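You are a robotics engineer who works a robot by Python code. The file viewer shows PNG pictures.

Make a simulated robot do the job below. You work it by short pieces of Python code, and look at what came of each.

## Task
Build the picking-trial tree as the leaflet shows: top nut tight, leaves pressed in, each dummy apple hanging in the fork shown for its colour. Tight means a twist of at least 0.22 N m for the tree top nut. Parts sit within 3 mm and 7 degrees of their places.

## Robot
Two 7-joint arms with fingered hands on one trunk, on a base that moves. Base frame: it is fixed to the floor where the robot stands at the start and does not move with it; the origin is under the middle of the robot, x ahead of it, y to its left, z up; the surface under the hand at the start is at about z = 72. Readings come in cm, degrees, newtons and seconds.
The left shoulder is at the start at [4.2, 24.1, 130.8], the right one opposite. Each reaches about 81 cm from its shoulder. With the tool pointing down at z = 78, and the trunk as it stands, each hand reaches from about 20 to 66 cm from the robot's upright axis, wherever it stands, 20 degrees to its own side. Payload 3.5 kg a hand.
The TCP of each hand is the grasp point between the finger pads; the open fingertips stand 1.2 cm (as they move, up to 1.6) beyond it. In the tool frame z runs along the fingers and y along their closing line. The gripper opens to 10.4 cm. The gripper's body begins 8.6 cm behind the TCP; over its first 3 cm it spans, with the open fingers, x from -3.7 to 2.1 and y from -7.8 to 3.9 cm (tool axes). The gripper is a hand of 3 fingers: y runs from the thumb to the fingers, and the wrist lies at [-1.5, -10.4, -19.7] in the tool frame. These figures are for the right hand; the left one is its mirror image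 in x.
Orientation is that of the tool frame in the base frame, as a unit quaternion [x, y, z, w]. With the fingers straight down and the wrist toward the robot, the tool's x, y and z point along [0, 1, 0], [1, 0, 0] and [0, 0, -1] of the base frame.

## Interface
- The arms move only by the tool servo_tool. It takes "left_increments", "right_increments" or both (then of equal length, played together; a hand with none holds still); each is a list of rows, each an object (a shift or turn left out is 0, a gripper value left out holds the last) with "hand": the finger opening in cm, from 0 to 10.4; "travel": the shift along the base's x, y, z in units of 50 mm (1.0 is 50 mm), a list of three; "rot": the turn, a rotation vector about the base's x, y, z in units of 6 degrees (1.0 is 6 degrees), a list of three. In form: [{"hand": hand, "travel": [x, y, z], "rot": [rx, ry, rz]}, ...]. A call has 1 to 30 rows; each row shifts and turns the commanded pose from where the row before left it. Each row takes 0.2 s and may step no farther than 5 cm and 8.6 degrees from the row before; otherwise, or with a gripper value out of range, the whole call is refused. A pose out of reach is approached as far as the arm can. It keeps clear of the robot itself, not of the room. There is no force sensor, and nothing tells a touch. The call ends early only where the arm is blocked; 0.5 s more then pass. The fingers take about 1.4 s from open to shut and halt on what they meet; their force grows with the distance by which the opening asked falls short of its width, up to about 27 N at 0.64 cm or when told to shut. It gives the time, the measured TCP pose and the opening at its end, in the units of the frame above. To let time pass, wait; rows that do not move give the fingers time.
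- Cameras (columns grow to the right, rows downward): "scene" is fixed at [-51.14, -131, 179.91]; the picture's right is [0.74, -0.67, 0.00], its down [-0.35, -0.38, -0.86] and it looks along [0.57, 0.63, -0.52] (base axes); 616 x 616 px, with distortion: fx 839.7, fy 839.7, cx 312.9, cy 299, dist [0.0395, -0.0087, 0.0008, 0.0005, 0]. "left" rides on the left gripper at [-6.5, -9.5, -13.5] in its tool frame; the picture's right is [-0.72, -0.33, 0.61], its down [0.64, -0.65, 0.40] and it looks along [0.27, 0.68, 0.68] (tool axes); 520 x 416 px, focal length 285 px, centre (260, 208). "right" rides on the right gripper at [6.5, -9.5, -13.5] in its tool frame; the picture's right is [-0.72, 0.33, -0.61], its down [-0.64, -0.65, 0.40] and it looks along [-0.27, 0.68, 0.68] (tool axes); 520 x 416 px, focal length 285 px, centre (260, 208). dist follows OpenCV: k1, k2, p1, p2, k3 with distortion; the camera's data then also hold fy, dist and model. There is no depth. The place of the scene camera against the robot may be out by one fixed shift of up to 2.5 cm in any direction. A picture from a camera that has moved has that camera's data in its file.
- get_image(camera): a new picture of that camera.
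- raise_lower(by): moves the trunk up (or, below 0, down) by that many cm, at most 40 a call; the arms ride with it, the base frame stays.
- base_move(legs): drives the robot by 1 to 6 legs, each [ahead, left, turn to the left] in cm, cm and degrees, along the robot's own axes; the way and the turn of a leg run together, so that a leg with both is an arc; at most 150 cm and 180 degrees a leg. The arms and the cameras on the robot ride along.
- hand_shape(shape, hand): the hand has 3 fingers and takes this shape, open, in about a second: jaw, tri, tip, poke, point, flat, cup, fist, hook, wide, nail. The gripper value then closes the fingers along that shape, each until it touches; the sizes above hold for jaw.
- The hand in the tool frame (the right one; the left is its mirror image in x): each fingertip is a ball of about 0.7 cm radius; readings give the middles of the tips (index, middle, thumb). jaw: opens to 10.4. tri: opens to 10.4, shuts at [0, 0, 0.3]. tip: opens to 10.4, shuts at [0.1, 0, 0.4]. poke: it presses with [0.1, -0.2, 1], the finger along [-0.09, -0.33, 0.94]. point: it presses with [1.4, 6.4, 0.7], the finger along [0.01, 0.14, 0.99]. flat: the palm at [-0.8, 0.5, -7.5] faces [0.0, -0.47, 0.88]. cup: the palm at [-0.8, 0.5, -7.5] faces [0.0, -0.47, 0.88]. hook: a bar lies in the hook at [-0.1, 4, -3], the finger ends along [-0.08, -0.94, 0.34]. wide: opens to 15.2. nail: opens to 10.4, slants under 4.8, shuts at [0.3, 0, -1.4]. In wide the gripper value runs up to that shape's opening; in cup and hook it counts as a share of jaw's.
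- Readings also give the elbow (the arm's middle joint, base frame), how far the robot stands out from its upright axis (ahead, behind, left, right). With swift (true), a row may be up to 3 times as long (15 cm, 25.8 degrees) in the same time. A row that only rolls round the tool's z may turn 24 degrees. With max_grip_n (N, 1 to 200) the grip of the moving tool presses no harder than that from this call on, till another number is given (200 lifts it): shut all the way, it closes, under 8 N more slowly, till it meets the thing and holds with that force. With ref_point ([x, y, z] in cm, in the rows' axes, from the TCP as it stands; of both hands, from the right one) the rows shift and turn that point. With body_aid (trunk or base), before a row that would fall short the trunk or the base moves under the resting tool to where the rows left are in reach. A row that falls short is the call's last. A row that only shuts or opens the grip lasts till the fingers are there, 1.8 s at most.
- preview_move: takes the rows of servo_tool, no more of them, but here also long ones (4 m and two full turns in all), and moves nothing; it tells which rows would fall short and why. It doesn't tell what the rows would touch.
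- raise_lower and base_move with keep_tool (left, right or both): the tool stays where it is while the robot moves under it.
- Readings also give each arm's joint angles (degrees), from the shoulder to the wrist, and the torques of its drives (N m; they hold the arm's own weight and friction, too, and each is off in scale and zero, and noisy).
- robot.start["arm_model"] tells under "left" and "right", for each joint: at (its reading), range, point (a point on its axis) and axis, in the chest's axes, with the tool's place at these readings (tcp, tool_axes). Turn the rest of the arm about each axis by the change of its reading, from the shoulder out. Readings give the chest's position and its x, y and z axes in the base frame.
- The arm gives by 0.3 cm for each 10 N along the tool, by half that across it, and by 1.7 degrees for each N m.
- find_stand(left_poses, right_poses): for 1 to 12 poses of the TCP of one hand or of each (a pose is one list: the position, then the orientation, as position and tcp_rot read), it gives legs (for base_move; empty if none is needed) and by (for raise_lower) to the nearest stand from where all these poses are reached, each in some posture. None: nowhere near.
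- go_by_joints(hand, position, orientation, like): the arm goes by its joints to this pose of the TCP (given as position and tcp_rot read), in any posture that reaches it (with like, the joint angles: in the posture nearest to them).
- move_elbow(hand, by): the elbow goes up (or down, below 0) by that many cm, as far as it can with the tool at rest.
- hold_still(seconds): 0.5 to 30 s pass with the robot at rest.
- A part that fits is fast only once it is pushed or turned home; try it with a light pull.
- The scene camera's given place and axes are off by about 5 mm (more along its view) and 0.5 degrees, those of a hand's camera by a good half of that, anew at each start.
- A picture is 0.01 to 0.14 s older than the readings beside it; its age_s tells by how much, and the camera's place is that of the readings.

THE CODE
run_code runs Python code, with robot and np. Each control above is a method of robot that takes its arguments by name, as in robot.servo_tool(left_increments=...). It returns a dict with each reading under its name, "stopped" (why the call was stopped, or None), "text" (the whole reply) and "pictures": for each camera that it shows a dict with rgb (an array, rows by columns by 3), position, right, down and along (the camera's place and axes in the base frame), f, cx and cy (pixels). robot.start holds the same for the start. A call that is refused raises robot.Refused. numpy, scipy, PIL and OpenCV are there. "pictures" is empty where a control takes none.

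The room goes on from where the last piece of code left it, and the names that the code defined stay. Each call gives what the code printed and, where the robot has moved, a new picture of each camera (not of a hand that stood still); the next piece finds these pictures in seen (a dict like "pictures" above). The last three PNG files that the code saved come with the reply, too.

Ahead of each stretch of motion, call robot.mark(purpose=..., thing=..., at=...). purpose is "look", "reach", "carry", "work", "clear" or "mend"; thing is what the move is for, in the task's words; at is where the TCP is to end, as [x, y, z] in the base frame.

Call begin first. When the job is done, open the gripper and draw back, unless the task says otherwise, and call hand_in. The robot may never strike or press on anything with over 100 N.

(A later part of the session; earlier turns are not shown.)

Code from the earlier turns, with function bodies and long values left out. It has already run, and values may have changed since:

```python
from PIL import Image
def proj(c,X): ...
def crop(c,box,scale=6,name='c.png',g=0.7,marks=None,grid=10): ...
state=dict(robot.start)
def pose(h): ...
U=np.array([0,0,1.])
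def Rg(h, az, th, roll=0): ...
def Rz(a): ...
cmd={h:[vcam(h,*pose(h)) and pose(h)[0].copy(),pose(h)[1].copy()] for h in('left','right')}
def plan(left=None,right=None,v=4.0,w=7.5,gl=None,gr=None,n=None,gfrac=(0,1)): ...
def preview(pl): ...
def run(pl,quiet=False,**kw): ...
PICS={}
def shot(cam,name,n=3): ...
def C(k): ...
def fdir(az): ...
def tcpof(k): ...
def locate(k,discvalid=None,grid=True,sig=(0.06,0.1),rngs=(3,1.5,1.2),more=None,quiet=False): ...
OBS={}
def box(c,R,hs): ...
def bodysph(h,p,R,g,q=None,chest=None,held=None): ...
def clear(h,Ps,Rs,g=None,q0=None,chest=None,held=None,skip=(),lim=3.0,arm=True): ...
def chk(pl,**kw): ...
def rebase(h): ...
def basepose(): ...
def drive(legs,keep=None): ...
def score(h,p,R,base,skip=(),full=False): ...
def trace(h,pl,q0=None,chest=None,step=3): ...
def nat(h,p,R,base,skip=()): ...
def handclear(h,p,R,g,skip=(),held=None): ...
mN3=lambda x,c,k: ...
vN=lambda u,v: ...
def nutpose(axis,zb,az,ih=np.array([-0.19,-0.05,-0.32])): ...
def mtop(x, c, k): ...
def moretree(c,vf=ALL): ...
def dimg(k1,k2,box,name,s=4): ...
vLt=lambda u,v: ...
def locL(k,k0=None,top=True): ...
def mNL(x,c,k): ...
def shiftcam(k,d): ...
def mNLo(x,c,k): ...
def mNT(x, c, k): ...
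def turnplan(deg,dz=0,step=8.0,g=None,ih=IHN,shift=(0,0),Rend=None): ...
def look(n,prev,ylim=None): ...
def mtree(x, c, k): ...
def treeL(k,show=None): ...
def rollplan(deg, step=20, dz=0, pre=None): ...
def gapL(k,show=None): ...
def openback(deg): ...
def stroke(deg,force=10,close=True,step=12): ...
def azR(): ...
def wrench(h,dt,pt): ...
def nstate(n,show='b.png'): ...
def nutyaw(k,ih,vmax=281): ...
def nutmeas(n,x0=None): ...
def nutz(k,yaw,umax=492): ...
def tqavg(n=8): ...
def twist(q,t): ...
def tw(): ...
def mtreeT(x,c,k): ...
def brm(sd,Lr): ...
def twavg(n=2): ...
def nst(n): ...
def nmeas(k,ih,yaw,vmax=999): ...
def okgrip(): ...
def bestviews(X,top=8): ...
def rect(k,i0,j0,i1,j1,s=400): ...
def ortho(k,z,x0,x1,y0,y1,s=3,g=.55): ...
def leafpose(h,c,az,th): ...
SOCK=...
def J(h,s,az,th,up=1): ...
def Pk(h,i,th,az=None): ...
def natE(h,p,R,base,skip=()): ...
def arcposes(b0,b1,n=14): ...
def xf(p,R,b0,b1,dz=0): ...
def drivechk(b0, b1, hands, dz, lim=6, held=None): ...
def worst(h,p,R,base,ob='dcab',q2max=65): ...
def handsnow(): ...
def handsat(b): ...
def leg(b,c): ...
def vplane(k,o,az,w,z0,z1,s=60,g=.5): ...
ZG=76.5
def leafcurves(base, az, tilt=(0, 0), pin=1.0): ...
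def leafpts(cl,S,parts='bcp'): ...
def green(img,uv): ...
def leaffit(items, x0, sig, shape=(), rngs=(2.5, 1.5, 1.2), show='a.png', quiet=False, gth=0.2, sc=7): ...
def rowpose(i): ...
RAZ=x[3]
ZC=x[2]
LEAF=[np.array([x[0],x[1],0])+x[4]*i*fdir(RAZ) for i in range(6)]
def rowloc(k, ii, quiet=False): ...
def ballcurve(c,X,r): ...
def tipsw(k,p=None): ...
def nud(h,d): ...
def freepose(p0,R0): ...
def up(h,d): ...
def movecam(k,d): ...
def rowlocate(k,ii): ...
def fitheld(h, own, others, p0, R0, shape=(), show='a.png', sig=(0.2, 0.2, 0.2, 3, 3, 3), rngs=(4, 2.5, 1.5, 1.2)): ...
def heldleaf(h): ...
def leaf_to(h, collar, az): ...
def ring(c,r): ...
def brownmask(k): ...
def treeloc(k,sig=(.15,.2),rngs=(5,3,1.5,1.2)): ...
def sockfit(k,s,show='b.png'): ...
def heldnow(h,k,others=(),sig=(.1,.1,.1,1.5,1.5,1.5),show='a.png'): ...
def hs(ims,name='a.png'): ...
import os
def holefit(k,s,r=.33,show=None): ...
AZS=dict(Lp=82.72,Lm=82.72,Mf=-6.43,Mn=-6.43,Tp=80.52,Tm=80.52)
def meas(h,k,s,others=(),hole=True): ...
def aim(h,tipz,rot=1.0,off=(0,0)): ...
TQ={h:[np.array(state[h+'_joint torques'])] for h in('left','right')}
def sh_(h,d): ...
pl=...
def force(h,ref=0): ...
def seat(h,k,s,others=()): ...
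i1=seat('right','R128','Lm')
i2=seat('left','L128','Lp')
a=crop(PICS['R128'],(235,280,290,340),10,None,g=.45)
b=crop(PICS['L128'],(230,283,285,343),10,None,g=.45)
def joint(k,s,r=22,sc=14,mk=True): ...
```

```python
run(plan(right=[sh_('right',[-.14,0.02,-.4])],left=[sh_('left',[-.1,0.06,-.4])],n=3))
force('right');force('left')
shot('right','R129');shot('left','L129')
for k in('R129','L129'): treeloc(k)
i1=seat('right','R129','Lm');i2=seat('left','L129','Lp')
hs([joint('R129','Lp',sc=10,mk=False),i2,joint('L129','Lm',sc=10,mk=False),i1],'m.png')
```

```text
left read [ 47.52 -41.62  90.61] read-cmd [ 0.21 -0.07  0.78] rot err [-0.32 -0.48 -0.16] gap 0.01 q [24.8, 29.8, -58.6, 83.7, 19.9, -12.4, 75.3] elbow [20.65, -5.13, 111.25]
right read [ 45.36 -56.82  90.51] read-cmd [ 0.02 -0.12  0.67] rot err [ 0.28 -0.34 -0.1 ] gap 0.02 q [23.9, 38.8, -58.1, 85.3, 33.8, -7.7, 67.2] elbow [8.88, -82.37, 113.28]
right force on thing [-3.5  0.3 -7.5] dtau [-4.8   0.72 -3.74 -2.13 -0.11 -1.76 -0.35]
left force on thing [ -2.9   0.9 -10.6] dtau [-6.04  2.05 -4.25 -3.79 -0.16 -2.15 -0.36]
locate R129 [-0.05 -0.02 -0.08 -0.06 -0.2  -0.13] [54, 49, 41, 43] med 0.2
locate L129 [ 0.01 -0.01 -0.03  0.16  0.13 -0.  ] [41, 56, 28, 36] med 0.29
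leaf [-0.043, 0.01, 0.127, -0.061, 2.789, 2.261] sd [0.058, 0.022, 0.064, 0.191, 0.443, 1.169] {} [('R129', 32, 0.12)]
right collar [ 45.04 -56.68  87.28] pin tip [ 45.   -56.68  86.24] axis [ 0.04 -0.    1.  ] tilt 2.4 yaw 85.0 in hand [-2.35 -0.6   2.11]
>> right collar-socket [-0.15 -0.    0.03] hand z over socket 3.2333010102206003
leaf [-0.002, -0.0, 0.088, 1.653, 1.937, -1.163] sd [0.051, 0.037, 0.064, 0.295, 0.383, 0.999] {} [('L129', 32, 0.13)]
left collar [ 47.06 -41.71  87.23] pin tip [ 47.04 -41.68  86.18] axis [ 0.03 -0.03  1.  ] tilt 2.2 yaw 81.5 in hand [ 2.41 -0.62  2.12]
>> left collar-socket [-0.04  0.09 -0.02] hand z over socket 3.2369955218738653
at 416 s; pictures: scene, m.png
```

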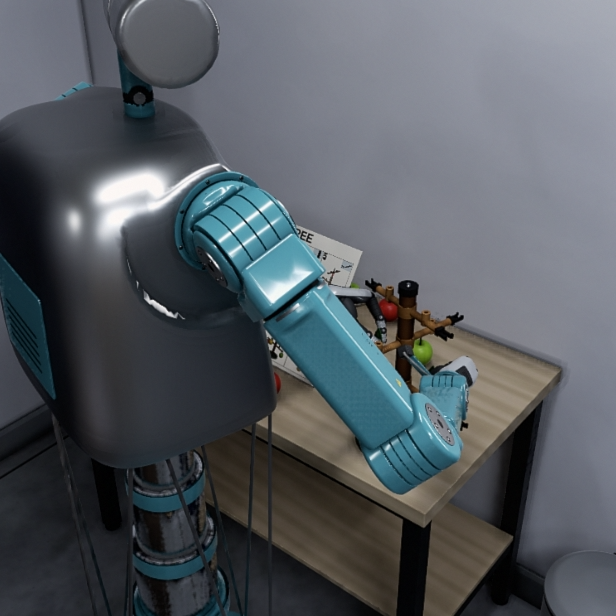

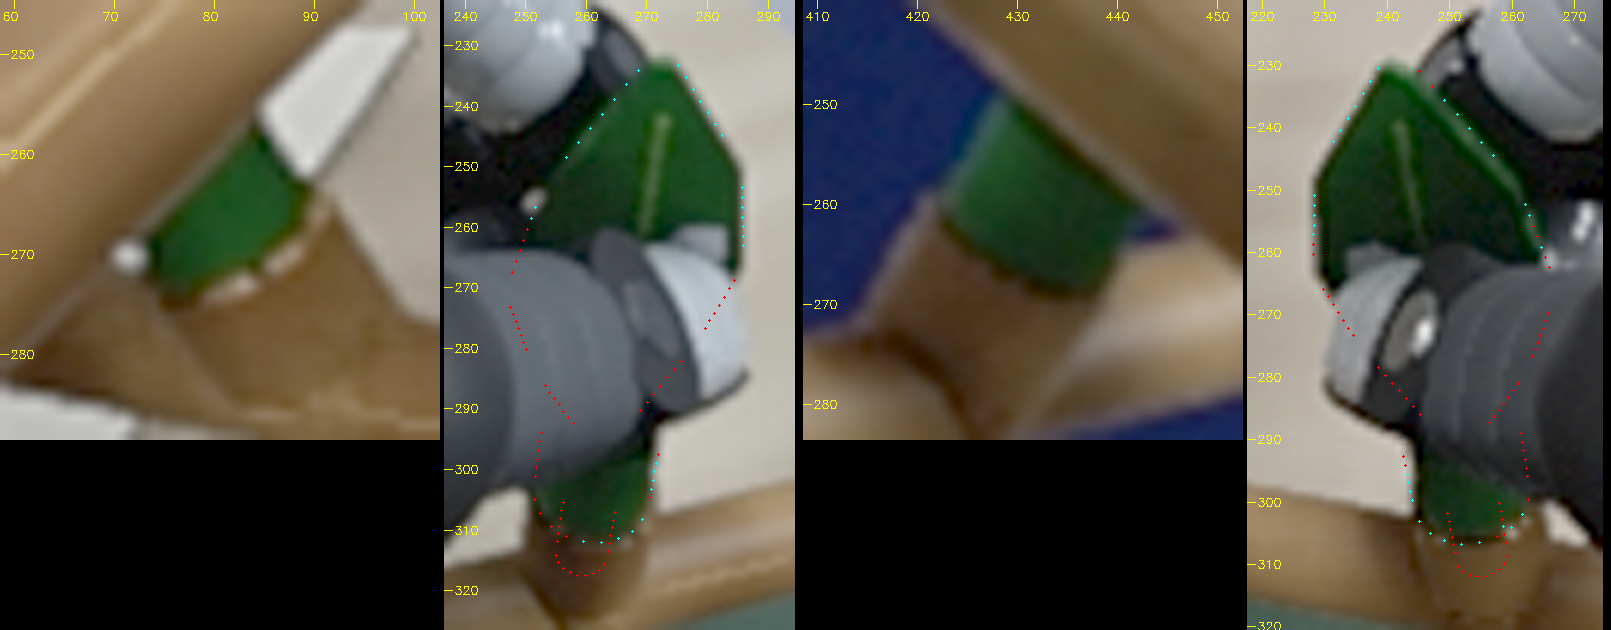

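```python
run(plan(right=[sh_('right',[.03,0,.97])],left=[sh_('left',[.03,0,.95])],n=4))
force('right');force('left')
shot('right','R130');shot('left','L130')
for k in('R130','L130'): treeloc(k)
i1=seat('right','R130','Lm');i2=seat('left','L130','Lp')
hs([joint('R130','Lp',sc=10,mk=False),i2,joint('L130','Lm',sc=10,mk=False),i1],'n.png')
```

```text
left read [ 47.31 -41.68  90.75] read-cmd [-0.03 -0.13 -0.03] rot err [ 0.14 -0.07 -0.16] gap 0.01 q [24.6, 30.3, -58.3, 85.3, 19.9, -14.1, 75.3] elbow [20.49, -4.61, 111.42]
right read [ 45.25 -56.67  90.66] read-cmd [-0.12  0.03 -0.15] rot err [ 0.08  0.15 -0.17] gap 0.01 q [23.2, 39.1, -57.0, 86.9, 33.4, -9.4, 67.2] elbow [9.09, -82.33, 113.32]
right force on thing [-0.3  0.3  2. ] dtau [ 1.31  0.06 -0.02  0.4   0.2   0.48  0.1 ]
left force on thing [-0.7  0.6  2.8] dtau [1.15 0.09 0.28 0.68 0.09 0.53 0.09]
locate R130 [-0.12 -0.01 -0.19  0.09 -0.13  0.06] [43, 52, 39, 38] med 0.18
locate L130 [0.17 0.07 0.03 0.21 0.3  0.1 ] [45, 56, 26, 38] med 0.31
leaf [-0.016, 0.01, -0.022, 0.189, -0.624, 0.897] sd [0.057, 0.022, 0.066, 0.203, 0.396, 1.041] {} [('R130', 34, 0.18)]
right collar [ 45.06 -56.66  87.32] pin tip [ 45.07 -56.66  86.27] axis [-0.01 -0.    1.  ] tilt 0.6 yaw 83.8 in hand [-2.44 -0.41  2.26]
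>> right collar-socket [-0.14  0.02  0.07] hand z over socket 3.4141618885834077
leaf [-0.021, 0.009, -0.022, -1.254, -1.51, -1.904] sd [0.049, 0.035, 0.065, 0.245, 0.328, 0.942] {} [('L130', 37, 0.12)]
left collar [ 47.09 -41.72  87.3 ] pin tip [ 47.12 -41.73  86.25] axis [-0.02  0.01  1.  ] tilt 1.6 yaw 80.9 in hand [ 2.42 -0.45  2.3 ]
>> left collar-socket [-0.01  0.08  0.05] hand z over socket 3.4123077024396054
at 417 s; pictures: scene, n.png
```

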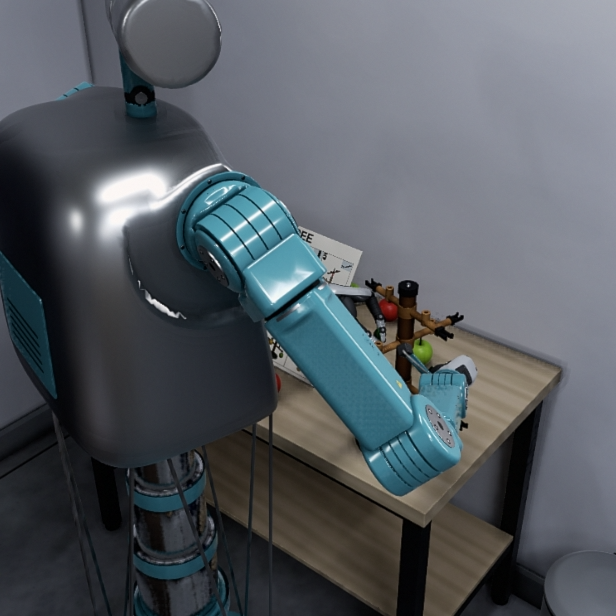

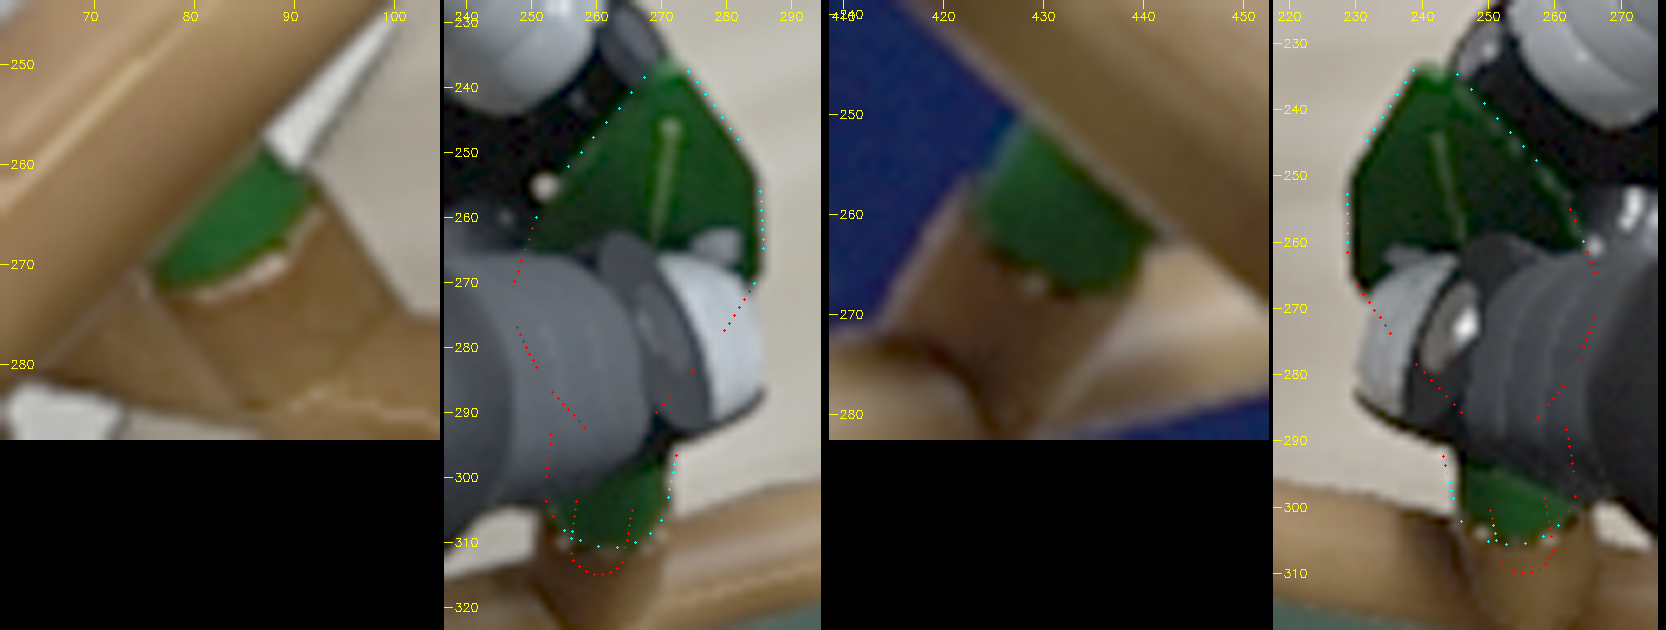

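```python
run(plan(right=[sh_('right',[0,0,.22])],left=[sh_('left',[0,0,.22])],n=2))
force('right');force('left')
shot('right','R131');shot('left','L131')
for k in('R131','L131'): treeloc(k)
i1=seat('right','R131','Lm');i2=seat('left','L131','Lp')
hs([joint('R131','Lp',sc=10,mk=False),i2,joint('L131','Lm',sc=10,mk=False),i1],'m.png')
```

```text
left read [ 47.41 -41.76  90.93] read-cmd [ 0.07 -0.21 -0.07] rot err [ 0.14 -0.07 -0.16] gap 0.01 q [24.6, 30.4, -58.2, 85.6, 20.0, -14.4, 75.4] elbow [20.49, -4.61, 111.42]
right read [ 45.29 -56.69  90.78] read-cmd [-0.08  0.01 -0.25] rot err [ 0.08  0.15 -0.17] gap 0.01 q [23.2, 39.2, -56.9, 87.3, 33.4, -9.7, 67.2] elbow [8.4, -82.46, 113.07]
right force on thing [-0.9 -0.4  5.1] dtau [ 2.27 -0.03  1.01  1.4   0.2   0.88  0.19]
left force on thing [-0.4  0.6  5.5] dtau [ 2.25 -0.56  1.39  1.76  0.13  1.    0.19]
locate R131 [ 0.02  0.07  0.01 -0.07 -0.21 -0.01] [49, 52, 42, 44] med 0.2
locate L131 [ 0.05 -0.03 -0.    0.12  0.2   0.05] [46, 56, 25, 42] med 0.31
leaf [0.019, -0.011, -0.004, 0.007, -2.551, 1.358] sd [0.059, 0.023, 0.066, 0.183, 0.31, 1.003] {} [('R131', 34, 0.15)]
right collar [ 45.23 -56.66  87.49] pin tip [ 45.28 -56.66  86.44] axis [-0.04 -0.    1.  ] tilt 2.5 yaw 84.2 in hand [-2.43 -0.27  2.26]
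>> right collar-socket [0.03 0.02 0.24] hand z over socket 3.5647391676277067
leaf [-0.083, 0.114, -0.057, -0.736, -0.072, -1.408] sd [0.049, 0.035, 0.066, 0.249, 0.351, 1.002] {} [('L131', 37, 0.09)]
left collar [ 46.98 -41.65  87.4 ] pin tip [ 46.97 -41.65  86.35] axis [0. 0. 1.] tilt 0.3 yaw 81.3 in hand [ 2.52 -0.61  2.23]
>> left collar-socket [-0.13  0.15  0.15] hand z over socket 3.5486801095708813
at 418 s; pictures: scene, m.png
```

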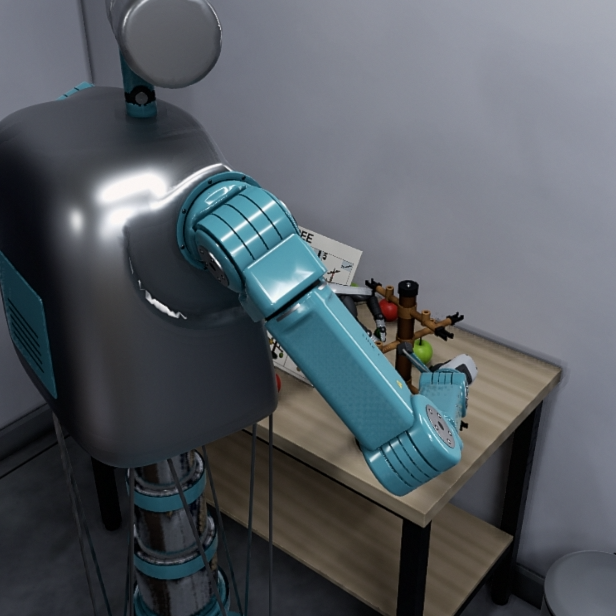

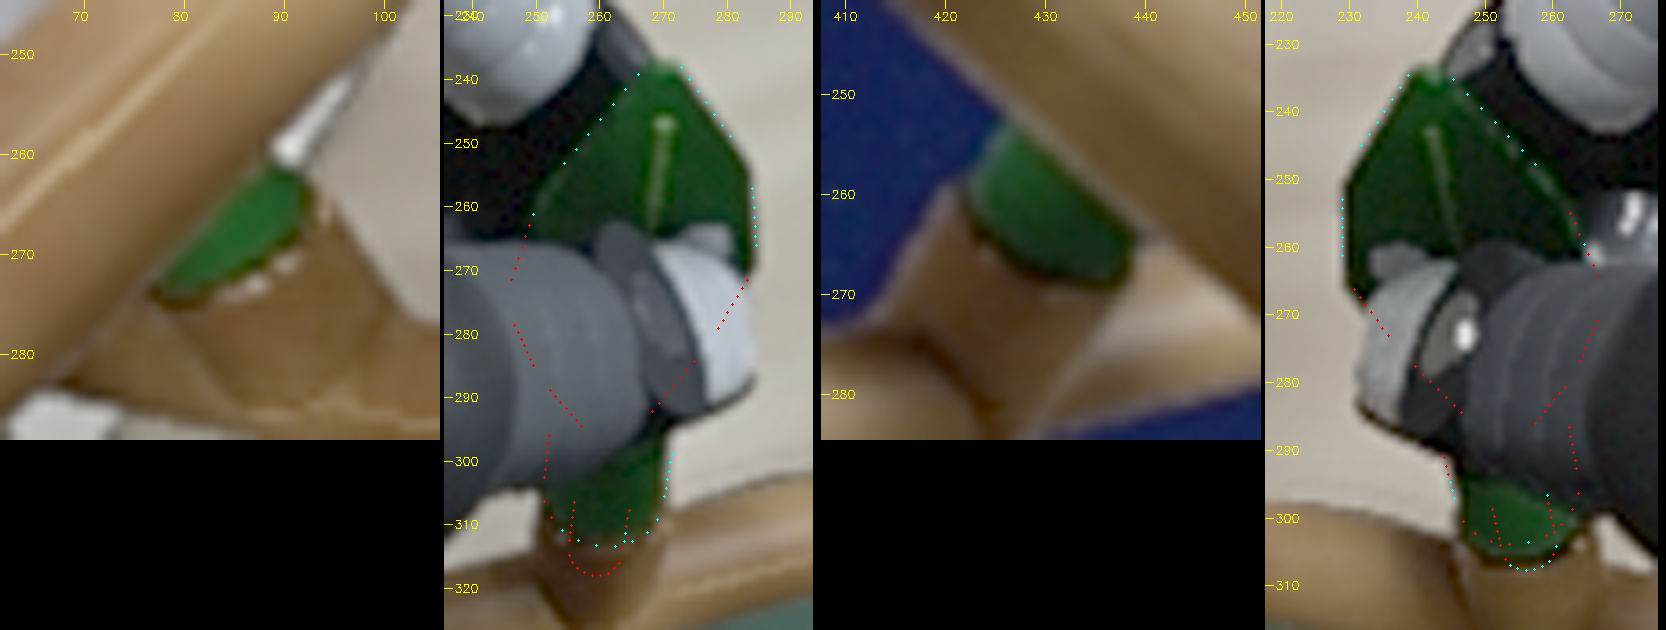

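```python
for s in('Lp','Lm'): OBS['lf'+s]=box(SOCK[s]+3.1*U,Rz(AZS[s]),(1.2,.3,3.1))
HG=3.1
def best_q(h,p,R,base,skip=()):
    s,q,E=score(h,p,R,base,skip,full=True);return s,None if q is None else q.astype(int).tolist()
for B_ in[(1,-40,-7,5),(5,-40,-7,5),(6,-48,0,5),(7,-55,10,5),(8,-62,22,5)]:
    print(B_)
    for j,nm in((J('left','Mn',-6.4,40),'L Mn -6 40'),(J('left','Mn',-6.4,20),'L Mn -6 20'),(J('left','Mn',173.6,0),'L Mn 174 0'),(J('right','Mf',173.6,25),'R Mf 174 25'),(J('right','Mf',173.6,10),'R Mf 174 10')): print('   ',nm,nat(*j,B_),handclear(*j,1))
for B_ in[(5,-35,-15,5),(5,-28,-30,5),(5,-24,-45,5)]:
    print(B_)
    for j,nm in((J('right','Mn',-6.4,40),'R Mn -6 40'),(J('right','Mn',-6.4,25),'R Mn -6 25'),(J('right','Mn',173.6,0),'R Mn 174 0'),(J('left','Mf',173.6,25),'L Mf 174 25'),(J('left','Mf',173.6,10),'L Mf 174 10')): print('   ',nm,nat(*j,B_),handclear(*j,1))
```

```text
(1, -40, -7, 5)
    L Mn -6 40 (1, array([  77.,  -22., -119.,   77.,   58., -113., -150.])) {'t2s1': 2.7}
    L Mn -6 20 (-2, array([  72.,  -16., -102.,   72.,   57., -117., -173.])) {}
    L Mn 174 0 (30, array([ 37.,   8., -45.,  94.,  54., -83., -36.])) {'trunk': 2.9}
    R Mf 174 25 (-99, None) {'t2s0': 2.9}
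    R Mf 174 10 (30, array([ 75.,   9., -86.,  40., 117., -69., -67.])) {}
(5, -40, -7, 5)
    L Mn -6 40 (-1, array([  76.,  -24., -119.,   82.,   61., -116., -144.])) {'t2s1': 2.7}
    L Mn -6 20 (3, array([  80.,  -20., -112.,   78.,   73., -111., -161.])) {}
    L Mn 174 0 (30, array([ 33.,   9., -46., 103.,  51., -85., -31.])) {'trunk': 2.9}
    R Mf 174 25 (23, array([ 75.,   2., -90.,  25., 127., -82., -68.])) {'t2s0': 2.9}
    R Mf 174 10 (30, array([ 74.,  19., -88.,  62., 113., -62., -56.])) {}
(6, -48, 0, 5)
    L Mn -6 40 (2, array([  84.,  -21., -126.,   99.,   66., -110., -135.])) {'t2s1': 2.7}
    L Mn -6 20 (8, array([  85.,  -14., -117.,   95.,   74., -107., -156.])) {}
    L Mn 174 0 (30, array([ 33.,  17., -47., 108.,  59., -85., -36.])) {'trunk': 2.9}
    R Mf 174 25 (30, array([ 72.,  13., -86.,  49., 120., -70., -51.])) {'t2s0': 2.9}
    R Mf 174 10 (30, array([  82.,   21., -104.,   73.,  120.,  -46.,  -46.])) {}
(7, -55, 10, 5)
    L Mn -6 40 (-4, array([  79.,  -12., -124.,  109.,   51., -117., -143.])) {'t2s1': 2.7}
    L Mn -6 20 (11, array([  89.,  -12., -121.,  104.,   71., -103., -159.])) {}
    L Mn 174 0 (30, array([ 37.,  19., -50., 105.,  68., -85., -45.])) {'trunk': 2.9}
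    R Mf 174 25 (30, array([ 77.,  22., -99.,  65., 128., -54., -42.])) {'t2s0': 2.9}
    R Mf 174 10 (30, array([  89.,   24., -116.,   83.,  123.,  -32.,  -34.])) {}
(8, -62, 22, 5)
    L Mn -6 40 (-6, array([  30.,    8.,  -85.,  115.,  -26., -120.,  145.])) {'t2s1': 2.7}
    L Mn -6 20 (-5, array([  68.,    1., -105.,  109.,   40., -120.,  176.])) {}
    L Mn 174 0 (30, array([ 48.,  20., -60.,  97.,  80., -82., -56.])) {'trunk': 2.9}
    R Mf 174 25 (30, array([  82.,   30., -107.,   77.,  131.,  -40.,  -33.])) {'t2s0': 2.9}
    R Mf 174 10 (30, array([  88.,   31., -114.,   91.,  102.,  -28.,   -9.])) {}
(5, -35, -15, 5)
    R Mn -6 40 (9, array([  88.,  -12., -129.,  106.,   61., -106., -138.])) {'t2s1': 2.7}
    R Mn -6 25 (14, array([  92.,   -9., -125.,  103.,   72.,  -99., -153.])) {'t2s1': 2.9}
    R Mn 174 0 (30, array([  88.,   32., -113.,  103.,  106.,  -34.,  -42.])) {'trunk': 2.9}
    L Mf 174 25 (-99, None) {'t2s0': 2.9}
    L Mf 174 10 (30, array([ 62.,   8., -62.,  57.,  84., -69., -43.])) {}
(5, -28, -30, 5)
    R Mn -6 40 (13, array([  89.,  -10., -130.,  105.,   49., -100., -151.])) {'t2s1': 2.7}
    R Mn -6 25 (1, array([  20.,   -9.,  -55.,  100.,  -38., -114.,  113.])) {'t2s1': 2.9}
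    R Mn 174 0 (30, array([ 74.,  22., -92.,  83., 107., -58., -63.])) {'trunk': 2.9}
    L Mf 174 25 (30, array([ 60.,   8., -44.,  43.,  83., -78., -42.])) {'t2s0': 2.9}
    L Mf 174 10 (30, array([ 47.,   8., -31.,  67.,  58., -80., -37.])) {}
(5, -24, -45, 5)
    R Mn -6 40 (14, array([  33.,   -2.,  -75.,   97.,  -24., -101.,  134.])) {'t2s1': 2.7}
    R Mn -6 25 (10, array([  70.,   -7., -103.,   90.,   30., -105.,  159.])) {'t2s1': 2.9}
    R Mn 174 0 (23, array([ 74.,   0., -90.,  56., 112., -71., -82.])) {'trunk': 2.9}
    L Mf 174 25 (30, array([ 46.,  22., -28.,  63.,  75., -80., -31.])) {'t2s0': 2.9}
    L Mf 174 10 (30, array([ 39.,  21., -24.,  80.,  59., -79., -27.])) {}
at 418 s; pictures: none, as the robot has not moved
```

```python
def hh(pR,pL,g=3.2):
    a,ra,_=bodysph('right',*pR,g);b,rb,_=bodysph('left',*pL,g);return round(float((np.linalg.norm(a[:,None]-b[None],axis=2)-ra[:,None]-rb[None]).min()),1)
def Pk(h,i,th): return (h,*leafpose(h,LEAF[i]+ZG*U,RAZ if h=='right' else RAZ+180,th),('holder','leaf%d'%i))
for thr,thl in((25,5),(25,8),(30,8),(20,0)): print(thr,thl,hh(Pk('right',1,thr)[1:3],Pk('left',4,thl)[1:3]),hh(J('right','Mf',173.6,thr)[1:],J('left','Mn',173.6,thl)[1:]),handclear(*J('left','Mn',173.6,thl,0),3),handclear(*J('left','Mn',173.6,thl,2),0))
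for A_ in[(0.8,7,-7,5),(0.8,7,0,5),(0.6,9,0,5),(0.8,7,5,5),(0.5,10,-7,5)]:
    print(A_,natE(*Pk('right',1,25)[:3],A_,('holder','leaf1')),natE(*Pk('left',4,6)[:3],A_,('holder','leaf4')),worst('left',Pk('left',4,6)[1]+6*U,Pk('left',4,6)[2],A_))
```

```text
25 5 2.3 9.0 {'pole': 2.4, 'trunk': 1.9, 't2s1': 2.7, 't3': 2.9, 't3s1': 2.9} {'trunk': 2.7}
25 8 3.0 8.3 {'pole': 1.9, 'trunk': 1.5, 't2s1': 2.7, 't3': 2.7, 't3s1': 2.6} {'trunk': 2.4}
30 8 4.4 9.1 {'pole': 1.9, 'trunk': 1.5, 't2s1': 2.7, 't3': 2.7, 't3s1': 2.6} {'trunk': 2.4}
20 0 -0.2 9.4 {'trunk': 2.6, 't2s1': 2.8} {'trunk': 2.8}
(0.8, 7, -7, 5) (11, [49, -5, -136, 74, -13, -49, 148], [22, -15, 114], 56.6) (30, [-25, 33, -36, 104, -34, -45, 86], [-1, 47, 112], 11.5) -0.5
(0.8, 7, 0, 5) (13, [41, 6, -121, 78, -18, -51, 138], [22, -18, 111], 58.6) (30, [-20, 31, -37, 102, -28, -44, 76], [-4, 45, 110], 8.4) -1.1
(0.6, 9, 0, 5) (16, [34, 13, -109, 81, -23, -48, 127], [19, -19, 110], 58.0) (29, [-15, 32, -45, 102, -30, -48, 81], [-2, 47, 110], 10.6) -1.1
(0.8, 7, 5, 5) (14, [36, 11, -113, 81, -21, -53, 134], [22, -18, 110], 59.3) (30, [-13, 32, -44, 101, -25, -44, 73], [-4, 45, 110], 8.1) -1.4
(0.5, 10, -7, 5) (15, [37, 10, -113, 78, -20, -43, 125], [17, -19, 110], 56.5) (27, [-21, 31, -41, 104, -35, -50, 87], [0, 48, 110], 12.6) -0.7
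at 418 s; pictures: none, as the robot has not moved
```

```python
A=(0.5,9.5,-3);b0=basepose()
gR=Pk('right',1,28)[1:3];gL=Pk('left',4,5)[1:3]
hR=(gR[0]-fdir(RAZ)*3.5+U*6.5,gR[1]);hL=(gL[0]+fdir(RAZ)*2+U*6.5,gL[1])
tR=xf(*hR,A,b0);tL=xf(*hL,A,b0);print(tR[0],tL[0])
sv={h:list(cmd[h]) for h in cmd}
for h in cmd: cmd[h]=list(sh_(h,[0,0,-.5]))
f=fdir(82.7)
pr,Rr=cmd['right'];pL,RL=cmd['left']
pl=plan(right=[(pr-f*4.5+U*1.5,Rr),(np.array([36,-63,92.]),Rg('right',85,45)),(np.array([25,-53,88.]),Rg('right',90,35)),tR],left=[(pL+f*4.5+U*1.5,RL),(np.array([38,-32,91.]),Rg('left',267,35)),tL],v=4)
print(len(pl['right']['rows']))
qs={h:clear(h,pl[h]['P'],pl[h]['R'],g=3.2,lim=4) for h in pl}
print(min(hh((pl['right']['P'][i],pl['right']['R'][i]),(pl['left']['P'][i],pl['left']['R'][i])) for i in range(len(pl['right']['P']))))
drivechk(b0,A,{'right':(*tR,qs['right'],3.2),'left':(*tL,qs['left'],3.2)},5)
for h in pl: trace(h,pl)
cmd.update(sv)
```

```text
[ 27.81 -39.89  83.4 ] [ 26.65 -22.58  83.37]
14
left clearances {('t1', 'hand'): (3.3, 0), ('t1s0', 'hand'): (2.4, 0), ('t3', 'hand'): (2.8, 0), ('lfLp', 'hand'): (0.9, 1)} end q [-15.  44. -50. 119. -26. -61.  86.] max ik err 0.0 elbow [  4.7    3.41 113.09]
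right clearances {('t1', 'hand'): (3.2, 0), ('t1s1', 'hand'): (2.3, 0), ('t3', 'hand'): (2.9, 0), ('lfLm', 'hand'): (0.9, 1), ('t2', 'hand'): (1.5, 13)} end q [ -3.  18. -53. 100.  -6. -39.  59.] max ik err 0.0 elbow [ -0.84 -70.75 106.49]
8.6
drive {('right', 't2'): (1.6, 'hand', 0), ('base', 'dcab'): (6.0, 13), ('base', 'carton'): (28.2, 0), ('axis', 'table'): (22.9, 13), ('right', 'red1_s'): (4.9, 'hand', 5), ('left', 'leaf1'): (2.7, 'hand', 9), ('left', 'leaf2'): (2.8, 'hand', 10), ('left', 'leaf3'): (2.9, 'hand', 11), ('left', 'leaf4'): (3.1, 'hand', 12), ('right', 'leaf1'): (3.9, 'hand', 13)}
   [ 48. -39.  92.] [ 26.  35. -60.  87.  23. -12.  76.] 0.0 [ 21.  -3. 113.]
   [ 43. -34.  92.] [ 15.  44. -52. 104.  15. -26.  79.] 0.0 [ 16.   2. 113.]
   [ 36. -30.  90.] [  0.  47. -47. 119.   1. -42.  84.] 0.0 [ 11.   4. 114.]
   [ 30. -26.  87.] [-10.  46. -48. 122. -16. -56.  85.] 0.0 [  7.   4. 114.]
   [ 27. -23.  83.] [-15.  44. -50. 119. -26. -61.  86.] 0.0 [  5.   3. 113.]
   [ 45. -60.  92.] [ 27.  46. -62.  88.  38.  -6.  68.] 0.0 [  9. -85. 116.]
   [ 35. -63.  92.] [ 22.  61. -66. 104.  39.  -5.  68.] 0.0 [  4. -90. 121.]
   [ 26. -57.  89.] [ -8.  52. -44. 116.  14. -20.  68.] 0.0 [ -4. -86. 116.]
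   [ 25. -47.  86.] [ -8.  32. -49. 111.  -0. -34.  62.] 0.0 [ -4. -77. 109.]
   [ 28. -40.  83.] [ -3.  18. -53. 100.  -6. -39.  59.] 0.0 [ -1. -71. 106.]
at 418 s; pictures: none, as the robot has not moved
```

```python
robot.mark(purpose='clear',thing='leaves',at=[24.5,-40.,83.5])
pl=plan(right=[sh_('right',[0,0,-.62])],left=[sh_('left',[0,0,-.6])],n=2)
for h in pl: pl[h]['rows']+=[dict(hand=3.2)];pl[h]['g']=3.2
run(pl,quiet=True)
shot('right','R132');shot('left','L132')
tR=(tR[0]+[-3.2,0,0],tR[1])
pr,Rr=cmd['right'];pL,RL=cmd['left']
pl=plan(right=[(pr-f*4.5+U*1.5,Rr),(np.array([36,-63,92.]),Rg('right',85,45)),(np.array([24,-53,88.]),Rg('right',90,35)),tR],left=[(pL+f*4.5+U*1.5,RL),(np.array([38,-32,91.]),Rg('left',267,35)),tL],v=4,n=15)
qs={h:clear(h,pl[h]['P'],pl[h]['R'],g=3.2,lim=4) for h in pl}
run(pl)
shot('right','R133');shot('left','L133');shot('scene','S133')
drivechk(basepose(),A,handsnow(),5)
```

```text
left clearances {('t1', 'hand'): (3.2, 0), ('t1s0', 'hand'): (2.3, 0), ('t3', 'hand'): (2.9, 0), ('lfLp', 'hand'): (0.9, 1)} end q [-15.  44. -50. 119. -26. -61.  86.] max ik err 0.0 elbow [  4.68   3.41 113.07]
right clearances {('t1', 'hand'): (3.1, 0), ('t1s1', 'hand'): (2.2, 0), ('t3', 'hand'): (3.0, 0), ('lfLm', 'hand'): (0.9, 1)} end q [ -9.  18. -52. 103. -10. -38.  59.] max ik err 0.0 elbow [ -3.9  -70.78 106.83]
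left read [ 26.57 -22.78  83.48] read-cmd [-0.08 -0.2   0.11] rot err [ 0.06 -0.08 -0.09] gap 3.26 q [-12.4, 44.8, -52.7, 119.3, -25.5, -62.8, 87.9] elbow [5.71, 3.77, 113.37]
right read [ 24.55 -39.87  83.36] read-cmd [-0.06  0.02 -0.04] rot err [ 0.58  0.02 -0.15] gap 3.19 q [-8.0, 19.0, -52.9, 103.0, -10.0, -37.7, 60.2] elbow [-3.79, -71.03, 106.91]
drive {('right', 't2'): (4.3, 'hand', 0), ('base', 'dcab'): (6.0, 13), ('base', 'carton'): (28.2, 0), ('axis', 'table'): (22.9, 13), ('left', 'leaf1'): (2.8, 'hand', 9), ('left', 'leaf2'): (2.9, 'hand', 10), ('left', 'leaf3'): (3.0, 'hand', 11), ('left', 'leaf4'): (3.1, 'hand', 12), ('right', 'leaf1'): (3.4, 'hand', 13), ('right', 'leaf2'): (5.9, 'hand', 13)}
at 423 s; pictures: scene, right, left
```

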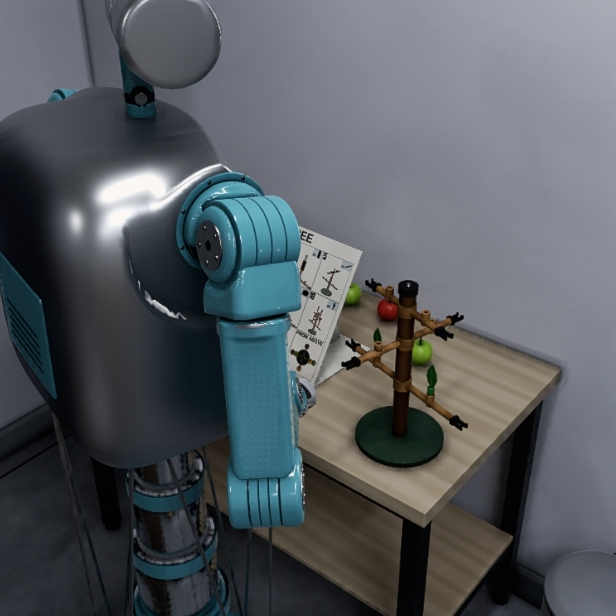

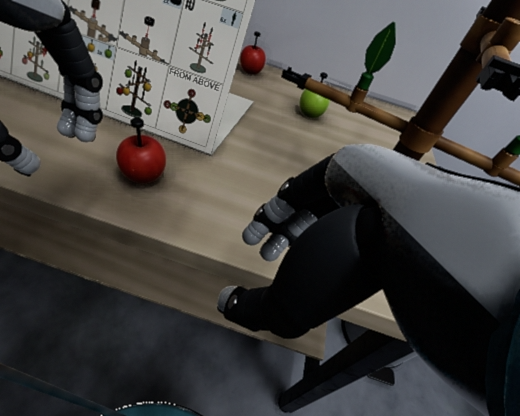

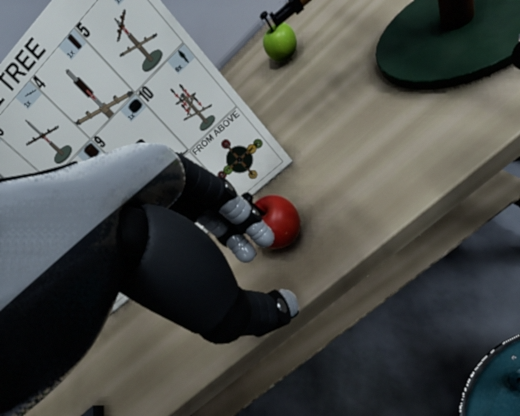

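```python
for k in('R132','L132','R133'): treeloc(k)
def standing(s,ks,show='a.png'):
    pf=freepose(SOCK[s],Rz(AZS[s]));x=leaffit([(k,pf,'bc') for k in ks],np.zeros(6),[.1,.1,.2,4,4,6],rngs=(4,2.5,1.5,1.2),show=show);return x
standing('Lp',['R133','L132','R132'],'m.png');standing('Lm',['R132','L132','S133'],'n.png')
robot.mark(purpose='reach',thing='leaves',at=[float(x) for x in gR[0]])
drive([leg(basepose(),A)]);rebase('left');rebase('right')
shot('right','R134');shot('left','L134')
```

```text
locate R132 [-0.01  0.1  -0.1   0.11 -0.03 -0.05] [35, 54, 42, 42] med 0.21
locate L132 [ 0.01  0.04 -0.17  0.15  0.19  0.05] [29, 53, 28, 36] med 0.32
locate R133 [-0.12  0.07  0.05 -0.11  0.04 -0.12] [122, 49, 23, 0, 10] med 0.17
leaf [0.015, -0.001, 0.02, -0.012, -0.588, -0.767] sd [0.012, 0.01, 0.007, 0.144, 0.172, 0.323] {} [('R133', 66, 0.69), ('L132', 48, 0.2), ('R132', 41, 0.19)]
leaf [0.034, 0.036, 0.101, -0.004, 0.188, 1.933] sd [0.011, 0.011, 0.01, 0.163, 0.154, 0.346] {} [('R132', 48, 0.12), ('L132', 34, 0.27), ('S133', 73, 0.27)]
base [  0.45 -39.85  -7.7 ] -> [ 0.8  10.06 -2.7 ] stopped None chest [1.92, 9.63, 136.0] t 426.4
left read [25.2  28.79 83.52] read-cmd [-0.19 -0.76  0.15] rot err [ 0.13 -0.1  -0.3 ] gap 3.26 q [-12.3, 44.8, -52.7, 119.4, -25.4, -62.8, 87.9] elbow [2.08, 53.87, 113.18]
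right read [24.59 11.47 83.42] read-cmd [-0.28 -0.65  0.02] rot err [ 0.56  0.11 -0.37] gap 3.19 q [-8.1, 19.0, -52.9, 103.1, -10.0, -37.6, 60.2] elbow [-1.11, -22.03, 106.9]
at 426 s; pictures: scene, right, left, m.png, n.png
```

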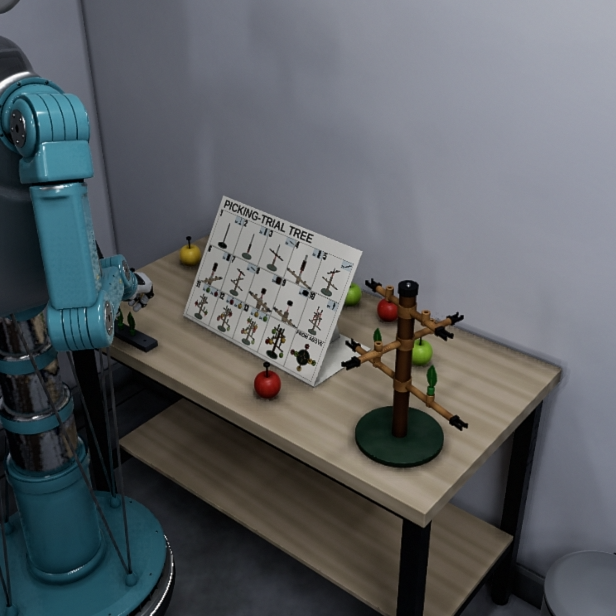

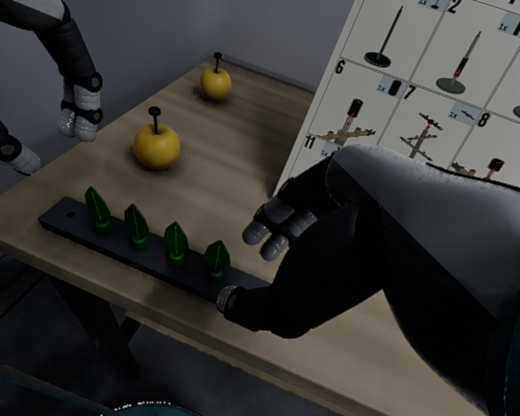

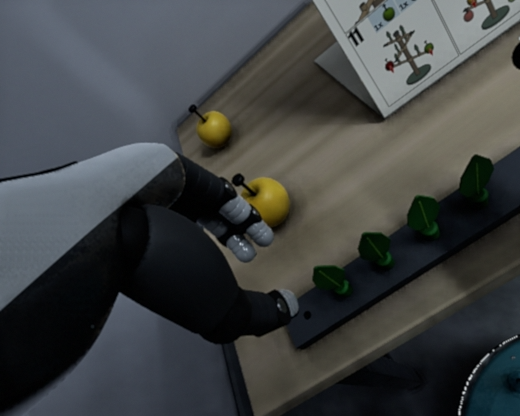

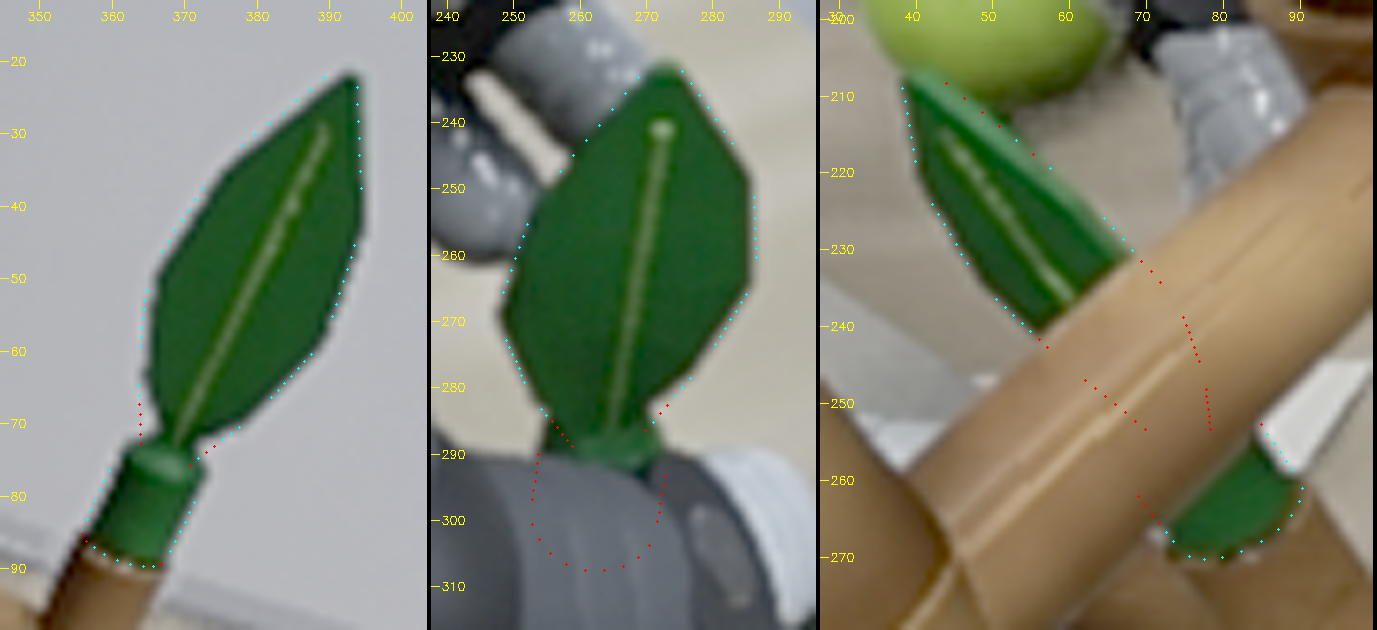

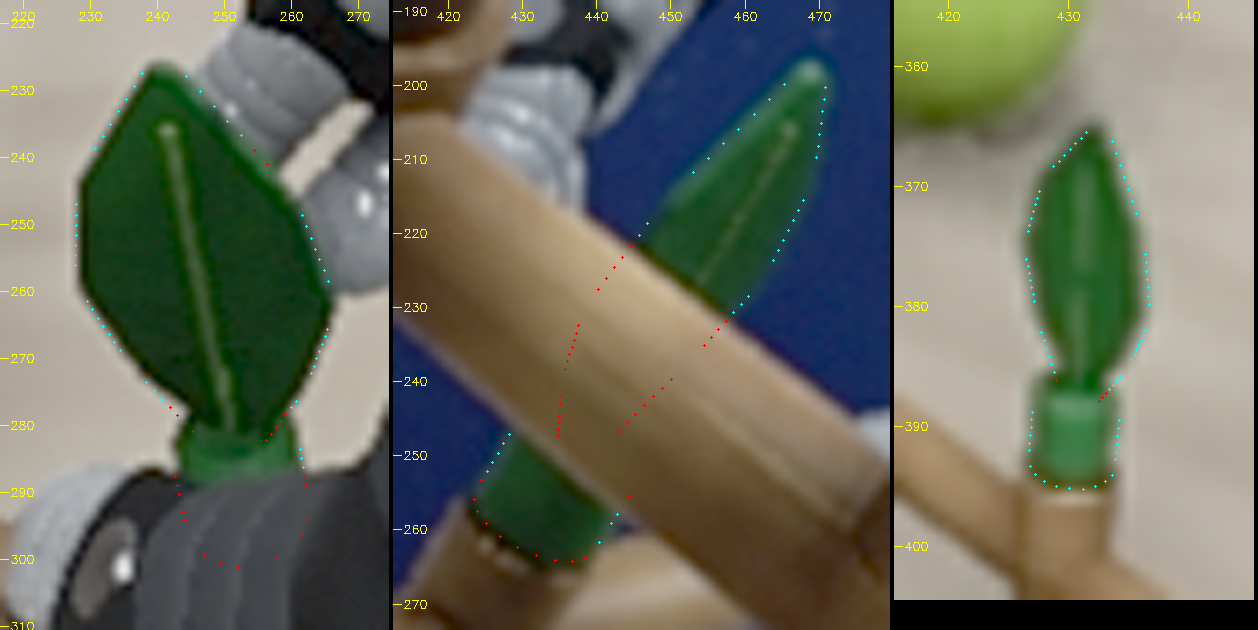

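```python
rowlocate('R134',(1,2,3,4));rowlocate('L134',(4,3,2,1))
YC=dict(right=-.13,left=-.22)
def gpose(h,i,th):
    R=Rg(h,RAZ if h=='right' else RAZ+180,th);s=1 if h=='right' else -1
    return LEAF[i]+ZG*U-R@np.array([-0.25*s,YC[h],0.3]),R
def via(h,k,pR): 
    # commanded pose that brings the camera-measured hand to pR
    return (pR[0]+cmd[h][0]-tcpof(k)[0],pR[1])
for h,k in(('right','R134'),('left','L134')): print(h,tcpof(k)[0]-cmd[h][0])
gR=via('right','R134',gpose('right',1,28));gL=via('left','L134',gpose('left',4,5))
pl=plan(right=[(gR[0]+U*3.2-fdir(RAZ)*1.3,gR[1]),gR],left=[(gL[0]+U*3.5+fdir(RAZ)*.6,gL[1]),gL],v=2)
chk(pl);preview(pl);print(hh(gR,gL))
```

```text
leaf [0.012, -0.014, -0.095] sd [0.007, 0.008, 0.014] {} [('R134', 60, 0.11), ('R134', 63, 0.12), ('R134', 60, 0.09), ('R134', 59, 0.11)]
leaf [0.156, 0.009, -0.161] sd [0.006, 0.003, 0.011] {} [('L134', 57, 0.24), ('L134', 56, 0.14), ('L134', 54, 0.18), ('L134', 52, 0.18)]
right [-0.18  0.02  0.03]
left [-0.2   0.03  0.02]
left clearances {('leaf4', 'hand'): (0.9, 7), ('leaf3', 'hand'): (2.3, 6), ('holder', 'hand'): (2.5, 7)} end q [ -9.  35. -55. 101. -30. -54.  91.] max ik err 0.0 elbow [  2.46  49.23 110.17]
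right clearances {('leaf1', 'hand'): (0.9, 5), ('leaf2', 'hand'): (2.4, 7), ('holder', 'hand'): (2.1, 7)} end q [ -2.   7. -52.  78. -13. -26.  61.] max ik err 0.0 elbow [  2.38 -15.96 105.64]
every row is in reach
left fingertips at the last pose, as now bent (base frame): [[28.2, 26.7, 76.5], [28.0, 28.3, 76.3], [23.5, 26.5, 76.5]]
right fingertips at the last pose, as now bent (base frame): [[29.7, 16.3, 76.8], [29.9, 14.8, 76.0], [25.1, 15.1, 76.6]]
3.0
at 426 s; pictures: scene
```

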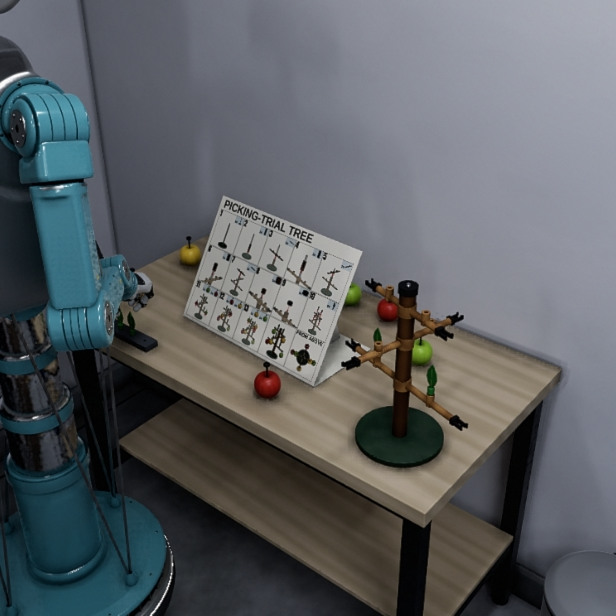

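```python
run(pl)
shot('right','R135');shot('left','L135')
rowlocate('R135',(1,2,3));rowlocate('L135',(4,3,2))
def centring(h,k,i):
    p,R=tcpof(k);m=R.T@(LEAF[i]+ZG*U-p);s=1 if h=='right' else -1;d=m-np.array([-.25*s,YC[h],.3]);print(h,'blade in tool',m,'shift needed',d);return d
dR=centring('right','R135',1);dL=centring('left','L135',4)
```

```text
left read [25.87 26.95 76.83] read-cmd [-0.06  0.12  0.03] rot err [ 0.13 -0.11  0.  ] gap 3.26 q [-9.9, 34.9, -53.8, 101.7, -30.8, -54.3, 90.6] elbow [1.9, 49.22, 110.22]
right read [27.48 15.33 76.73] read-cmd [-0.08  0.1  -0.12] rot err [-0.08 -0.12 -0.02] gap 3.19 q [-2.2, 7.1, -51.9, 78.7, -13.1, -26.4, 60.2] elbow [2.14, -15.83, 105.81]
leaf [0.102, 0.015, 0.014] sd [0.006, 0.005, 0.011] {} [('R135', 50, 0.21), ('R135', 46, 0.16), ('R135', 58, 0.17)]
Traceback (most recent call last):
  File "code278", line 4, in <module>
    rowlocate('R135',(1,2,3));rowlocate('L135',(4,3,2))
                              ~~~~~~~~~^^^^^^^^^^^^^^^^
  File "code257", line 5, in rowlocate
    locate(k,None,grid=True,rngs=(5,3,1.5,1.2),sig=(.12,.2),quiet=True)
    ~~~~~~^^^^^^^^^^^^^^^^^^^^^^^^^^^^^^^^^^^^^^^^^^^^^^^^^^^^^^^^^^^^^
  File "code26", line 19, in locate
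    r=least_squares(f,e);e=r.x
  File "code26", line 17, in f
    c=cc(PICS[k],extra=e);d=np.concatenate([((proj(c,A)-q)*n).sum(1) for A,q,n in O if len(A)])
                            ~~~~~~~~~~~~~~^^^^^^^^^^^^^^^^^^^^^^^^^^^^^^^^^^^^^^^^^^^^^^^^^^^^^
ValueError: need at least one array to concatenate
at 429 s; pictures: scene, right, left
```

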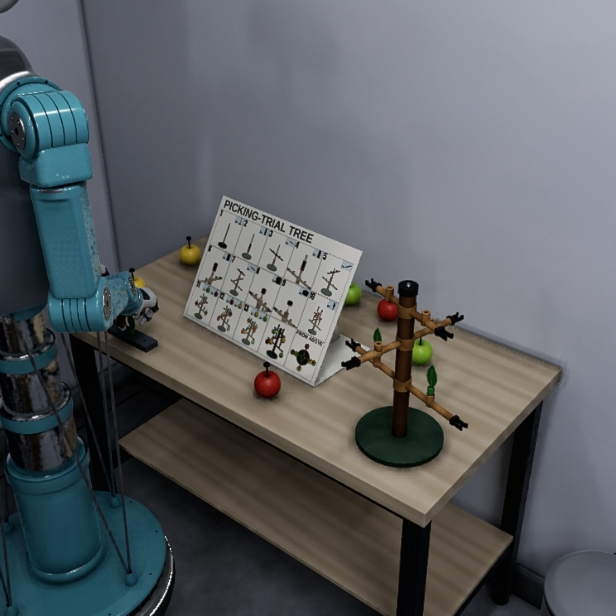

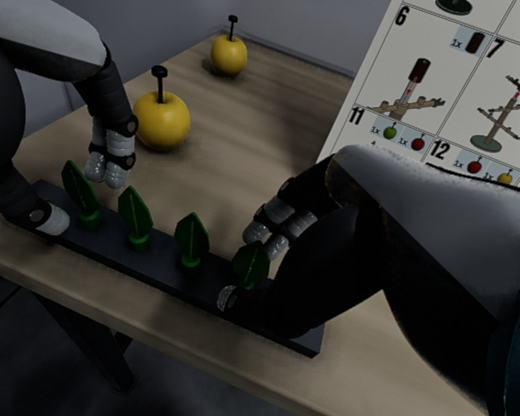

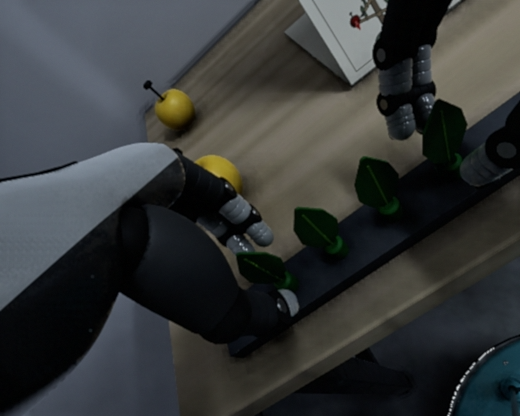

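```python
def rowlocate(k,ii):
    try: locate(k,None,grid=True,rngs=(5,3,1.5,1.2),sig=(.12,.2),quiet=True)
    except ValueError: pass
    d=leaffit([(k,(lambda i:lambda x:(LEAF[i]+ZC*U+x[:3],Rz(RAZ)))(i),'bc') for i in ii],[0,0,0],[.15]*3,rngs=(4,2.5,1.5,1.2),show=None);movecam(k,-d)
rowlocate('L135',(4,3,2))
def centring(h,k,i):
    p,R=tcpof(k);m=R.T@(LEAF[i]+ZG*U-p);s=1 if h=='right' else -1;d=m-np.array([-.25*s,YC[h],.3]);print(h,'blade in tool',m,'shift needed',d);return d
dR=centring('right','R135',1);dL=centring('left','L135',4)
```

```text
leaf [0.146, 0.038, 0.066] sd [0.006, 0.003, 0.009] {} [('L135', 56, 0.1), ('L135', 56, 0.13), ('L135', 43, 0.13)]
right blade in tool [-0.25 -0.12  0.28] shift needed [ 0.    0.01 -0.02]
left blade in tool [ 0.15 -0.12  0.33] shift needed [-0.1   0.1   0.03]
at 429 s; pictures: none, as the robot has not moved
```

```python
pl=plan(right=nud('right',[0,0,0]),left=nud('left',dL*[.8,1,0]),gl=1.0,gr=1.0,n=2)
for h in pl: pl[h]['rows']+=[dict(),dict(hand=0.)];pl[h]['g']=0
run(pl,max_grip_n=15,quiet=True);print(state['left_fingertips'],state['right_fingertips'])
robot.mark(purpose='carry',thing='leaves',at=[float(x) for x in SOCK['Mf']+HG*U])
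run(plan(right=up('right',3.0),left=up('left',3.0),v=1.0))
shot('right','R136');shot('left','L136')
```

```text
[[-0.5, 0.58, 0.34], [1.25, 0.29, 0.32], [-0.05, -0.68, 0.19]] [[0.64, 0.41, 0.43], [-1.06, 0.66, 0.35], [0.05, -0.61, 0.16]]
left read [25.98 26.86 79.89] read-cmd [-0.06  0.09  0.08] rot err [ 0.04 -0.03 -0.  ] gap 0.2 q [-9.8, 37.9, -54.2, 109.3, -27.9, -59.2, 88.4] elbow [1.97, 50.5, 110.43]
right read [27.53 15.38 79.67] read-cmd [-0.03  0.15 -0.18] rot err [-0.28  0.02  0.01] gap 0.01 q [-2.9, 9.3, -52.5, 87.1, -11.1, -32.7, 58.8] elbow [1.51, -16.94, 105.83]
at 434 s; pictures: scene, right, left
```

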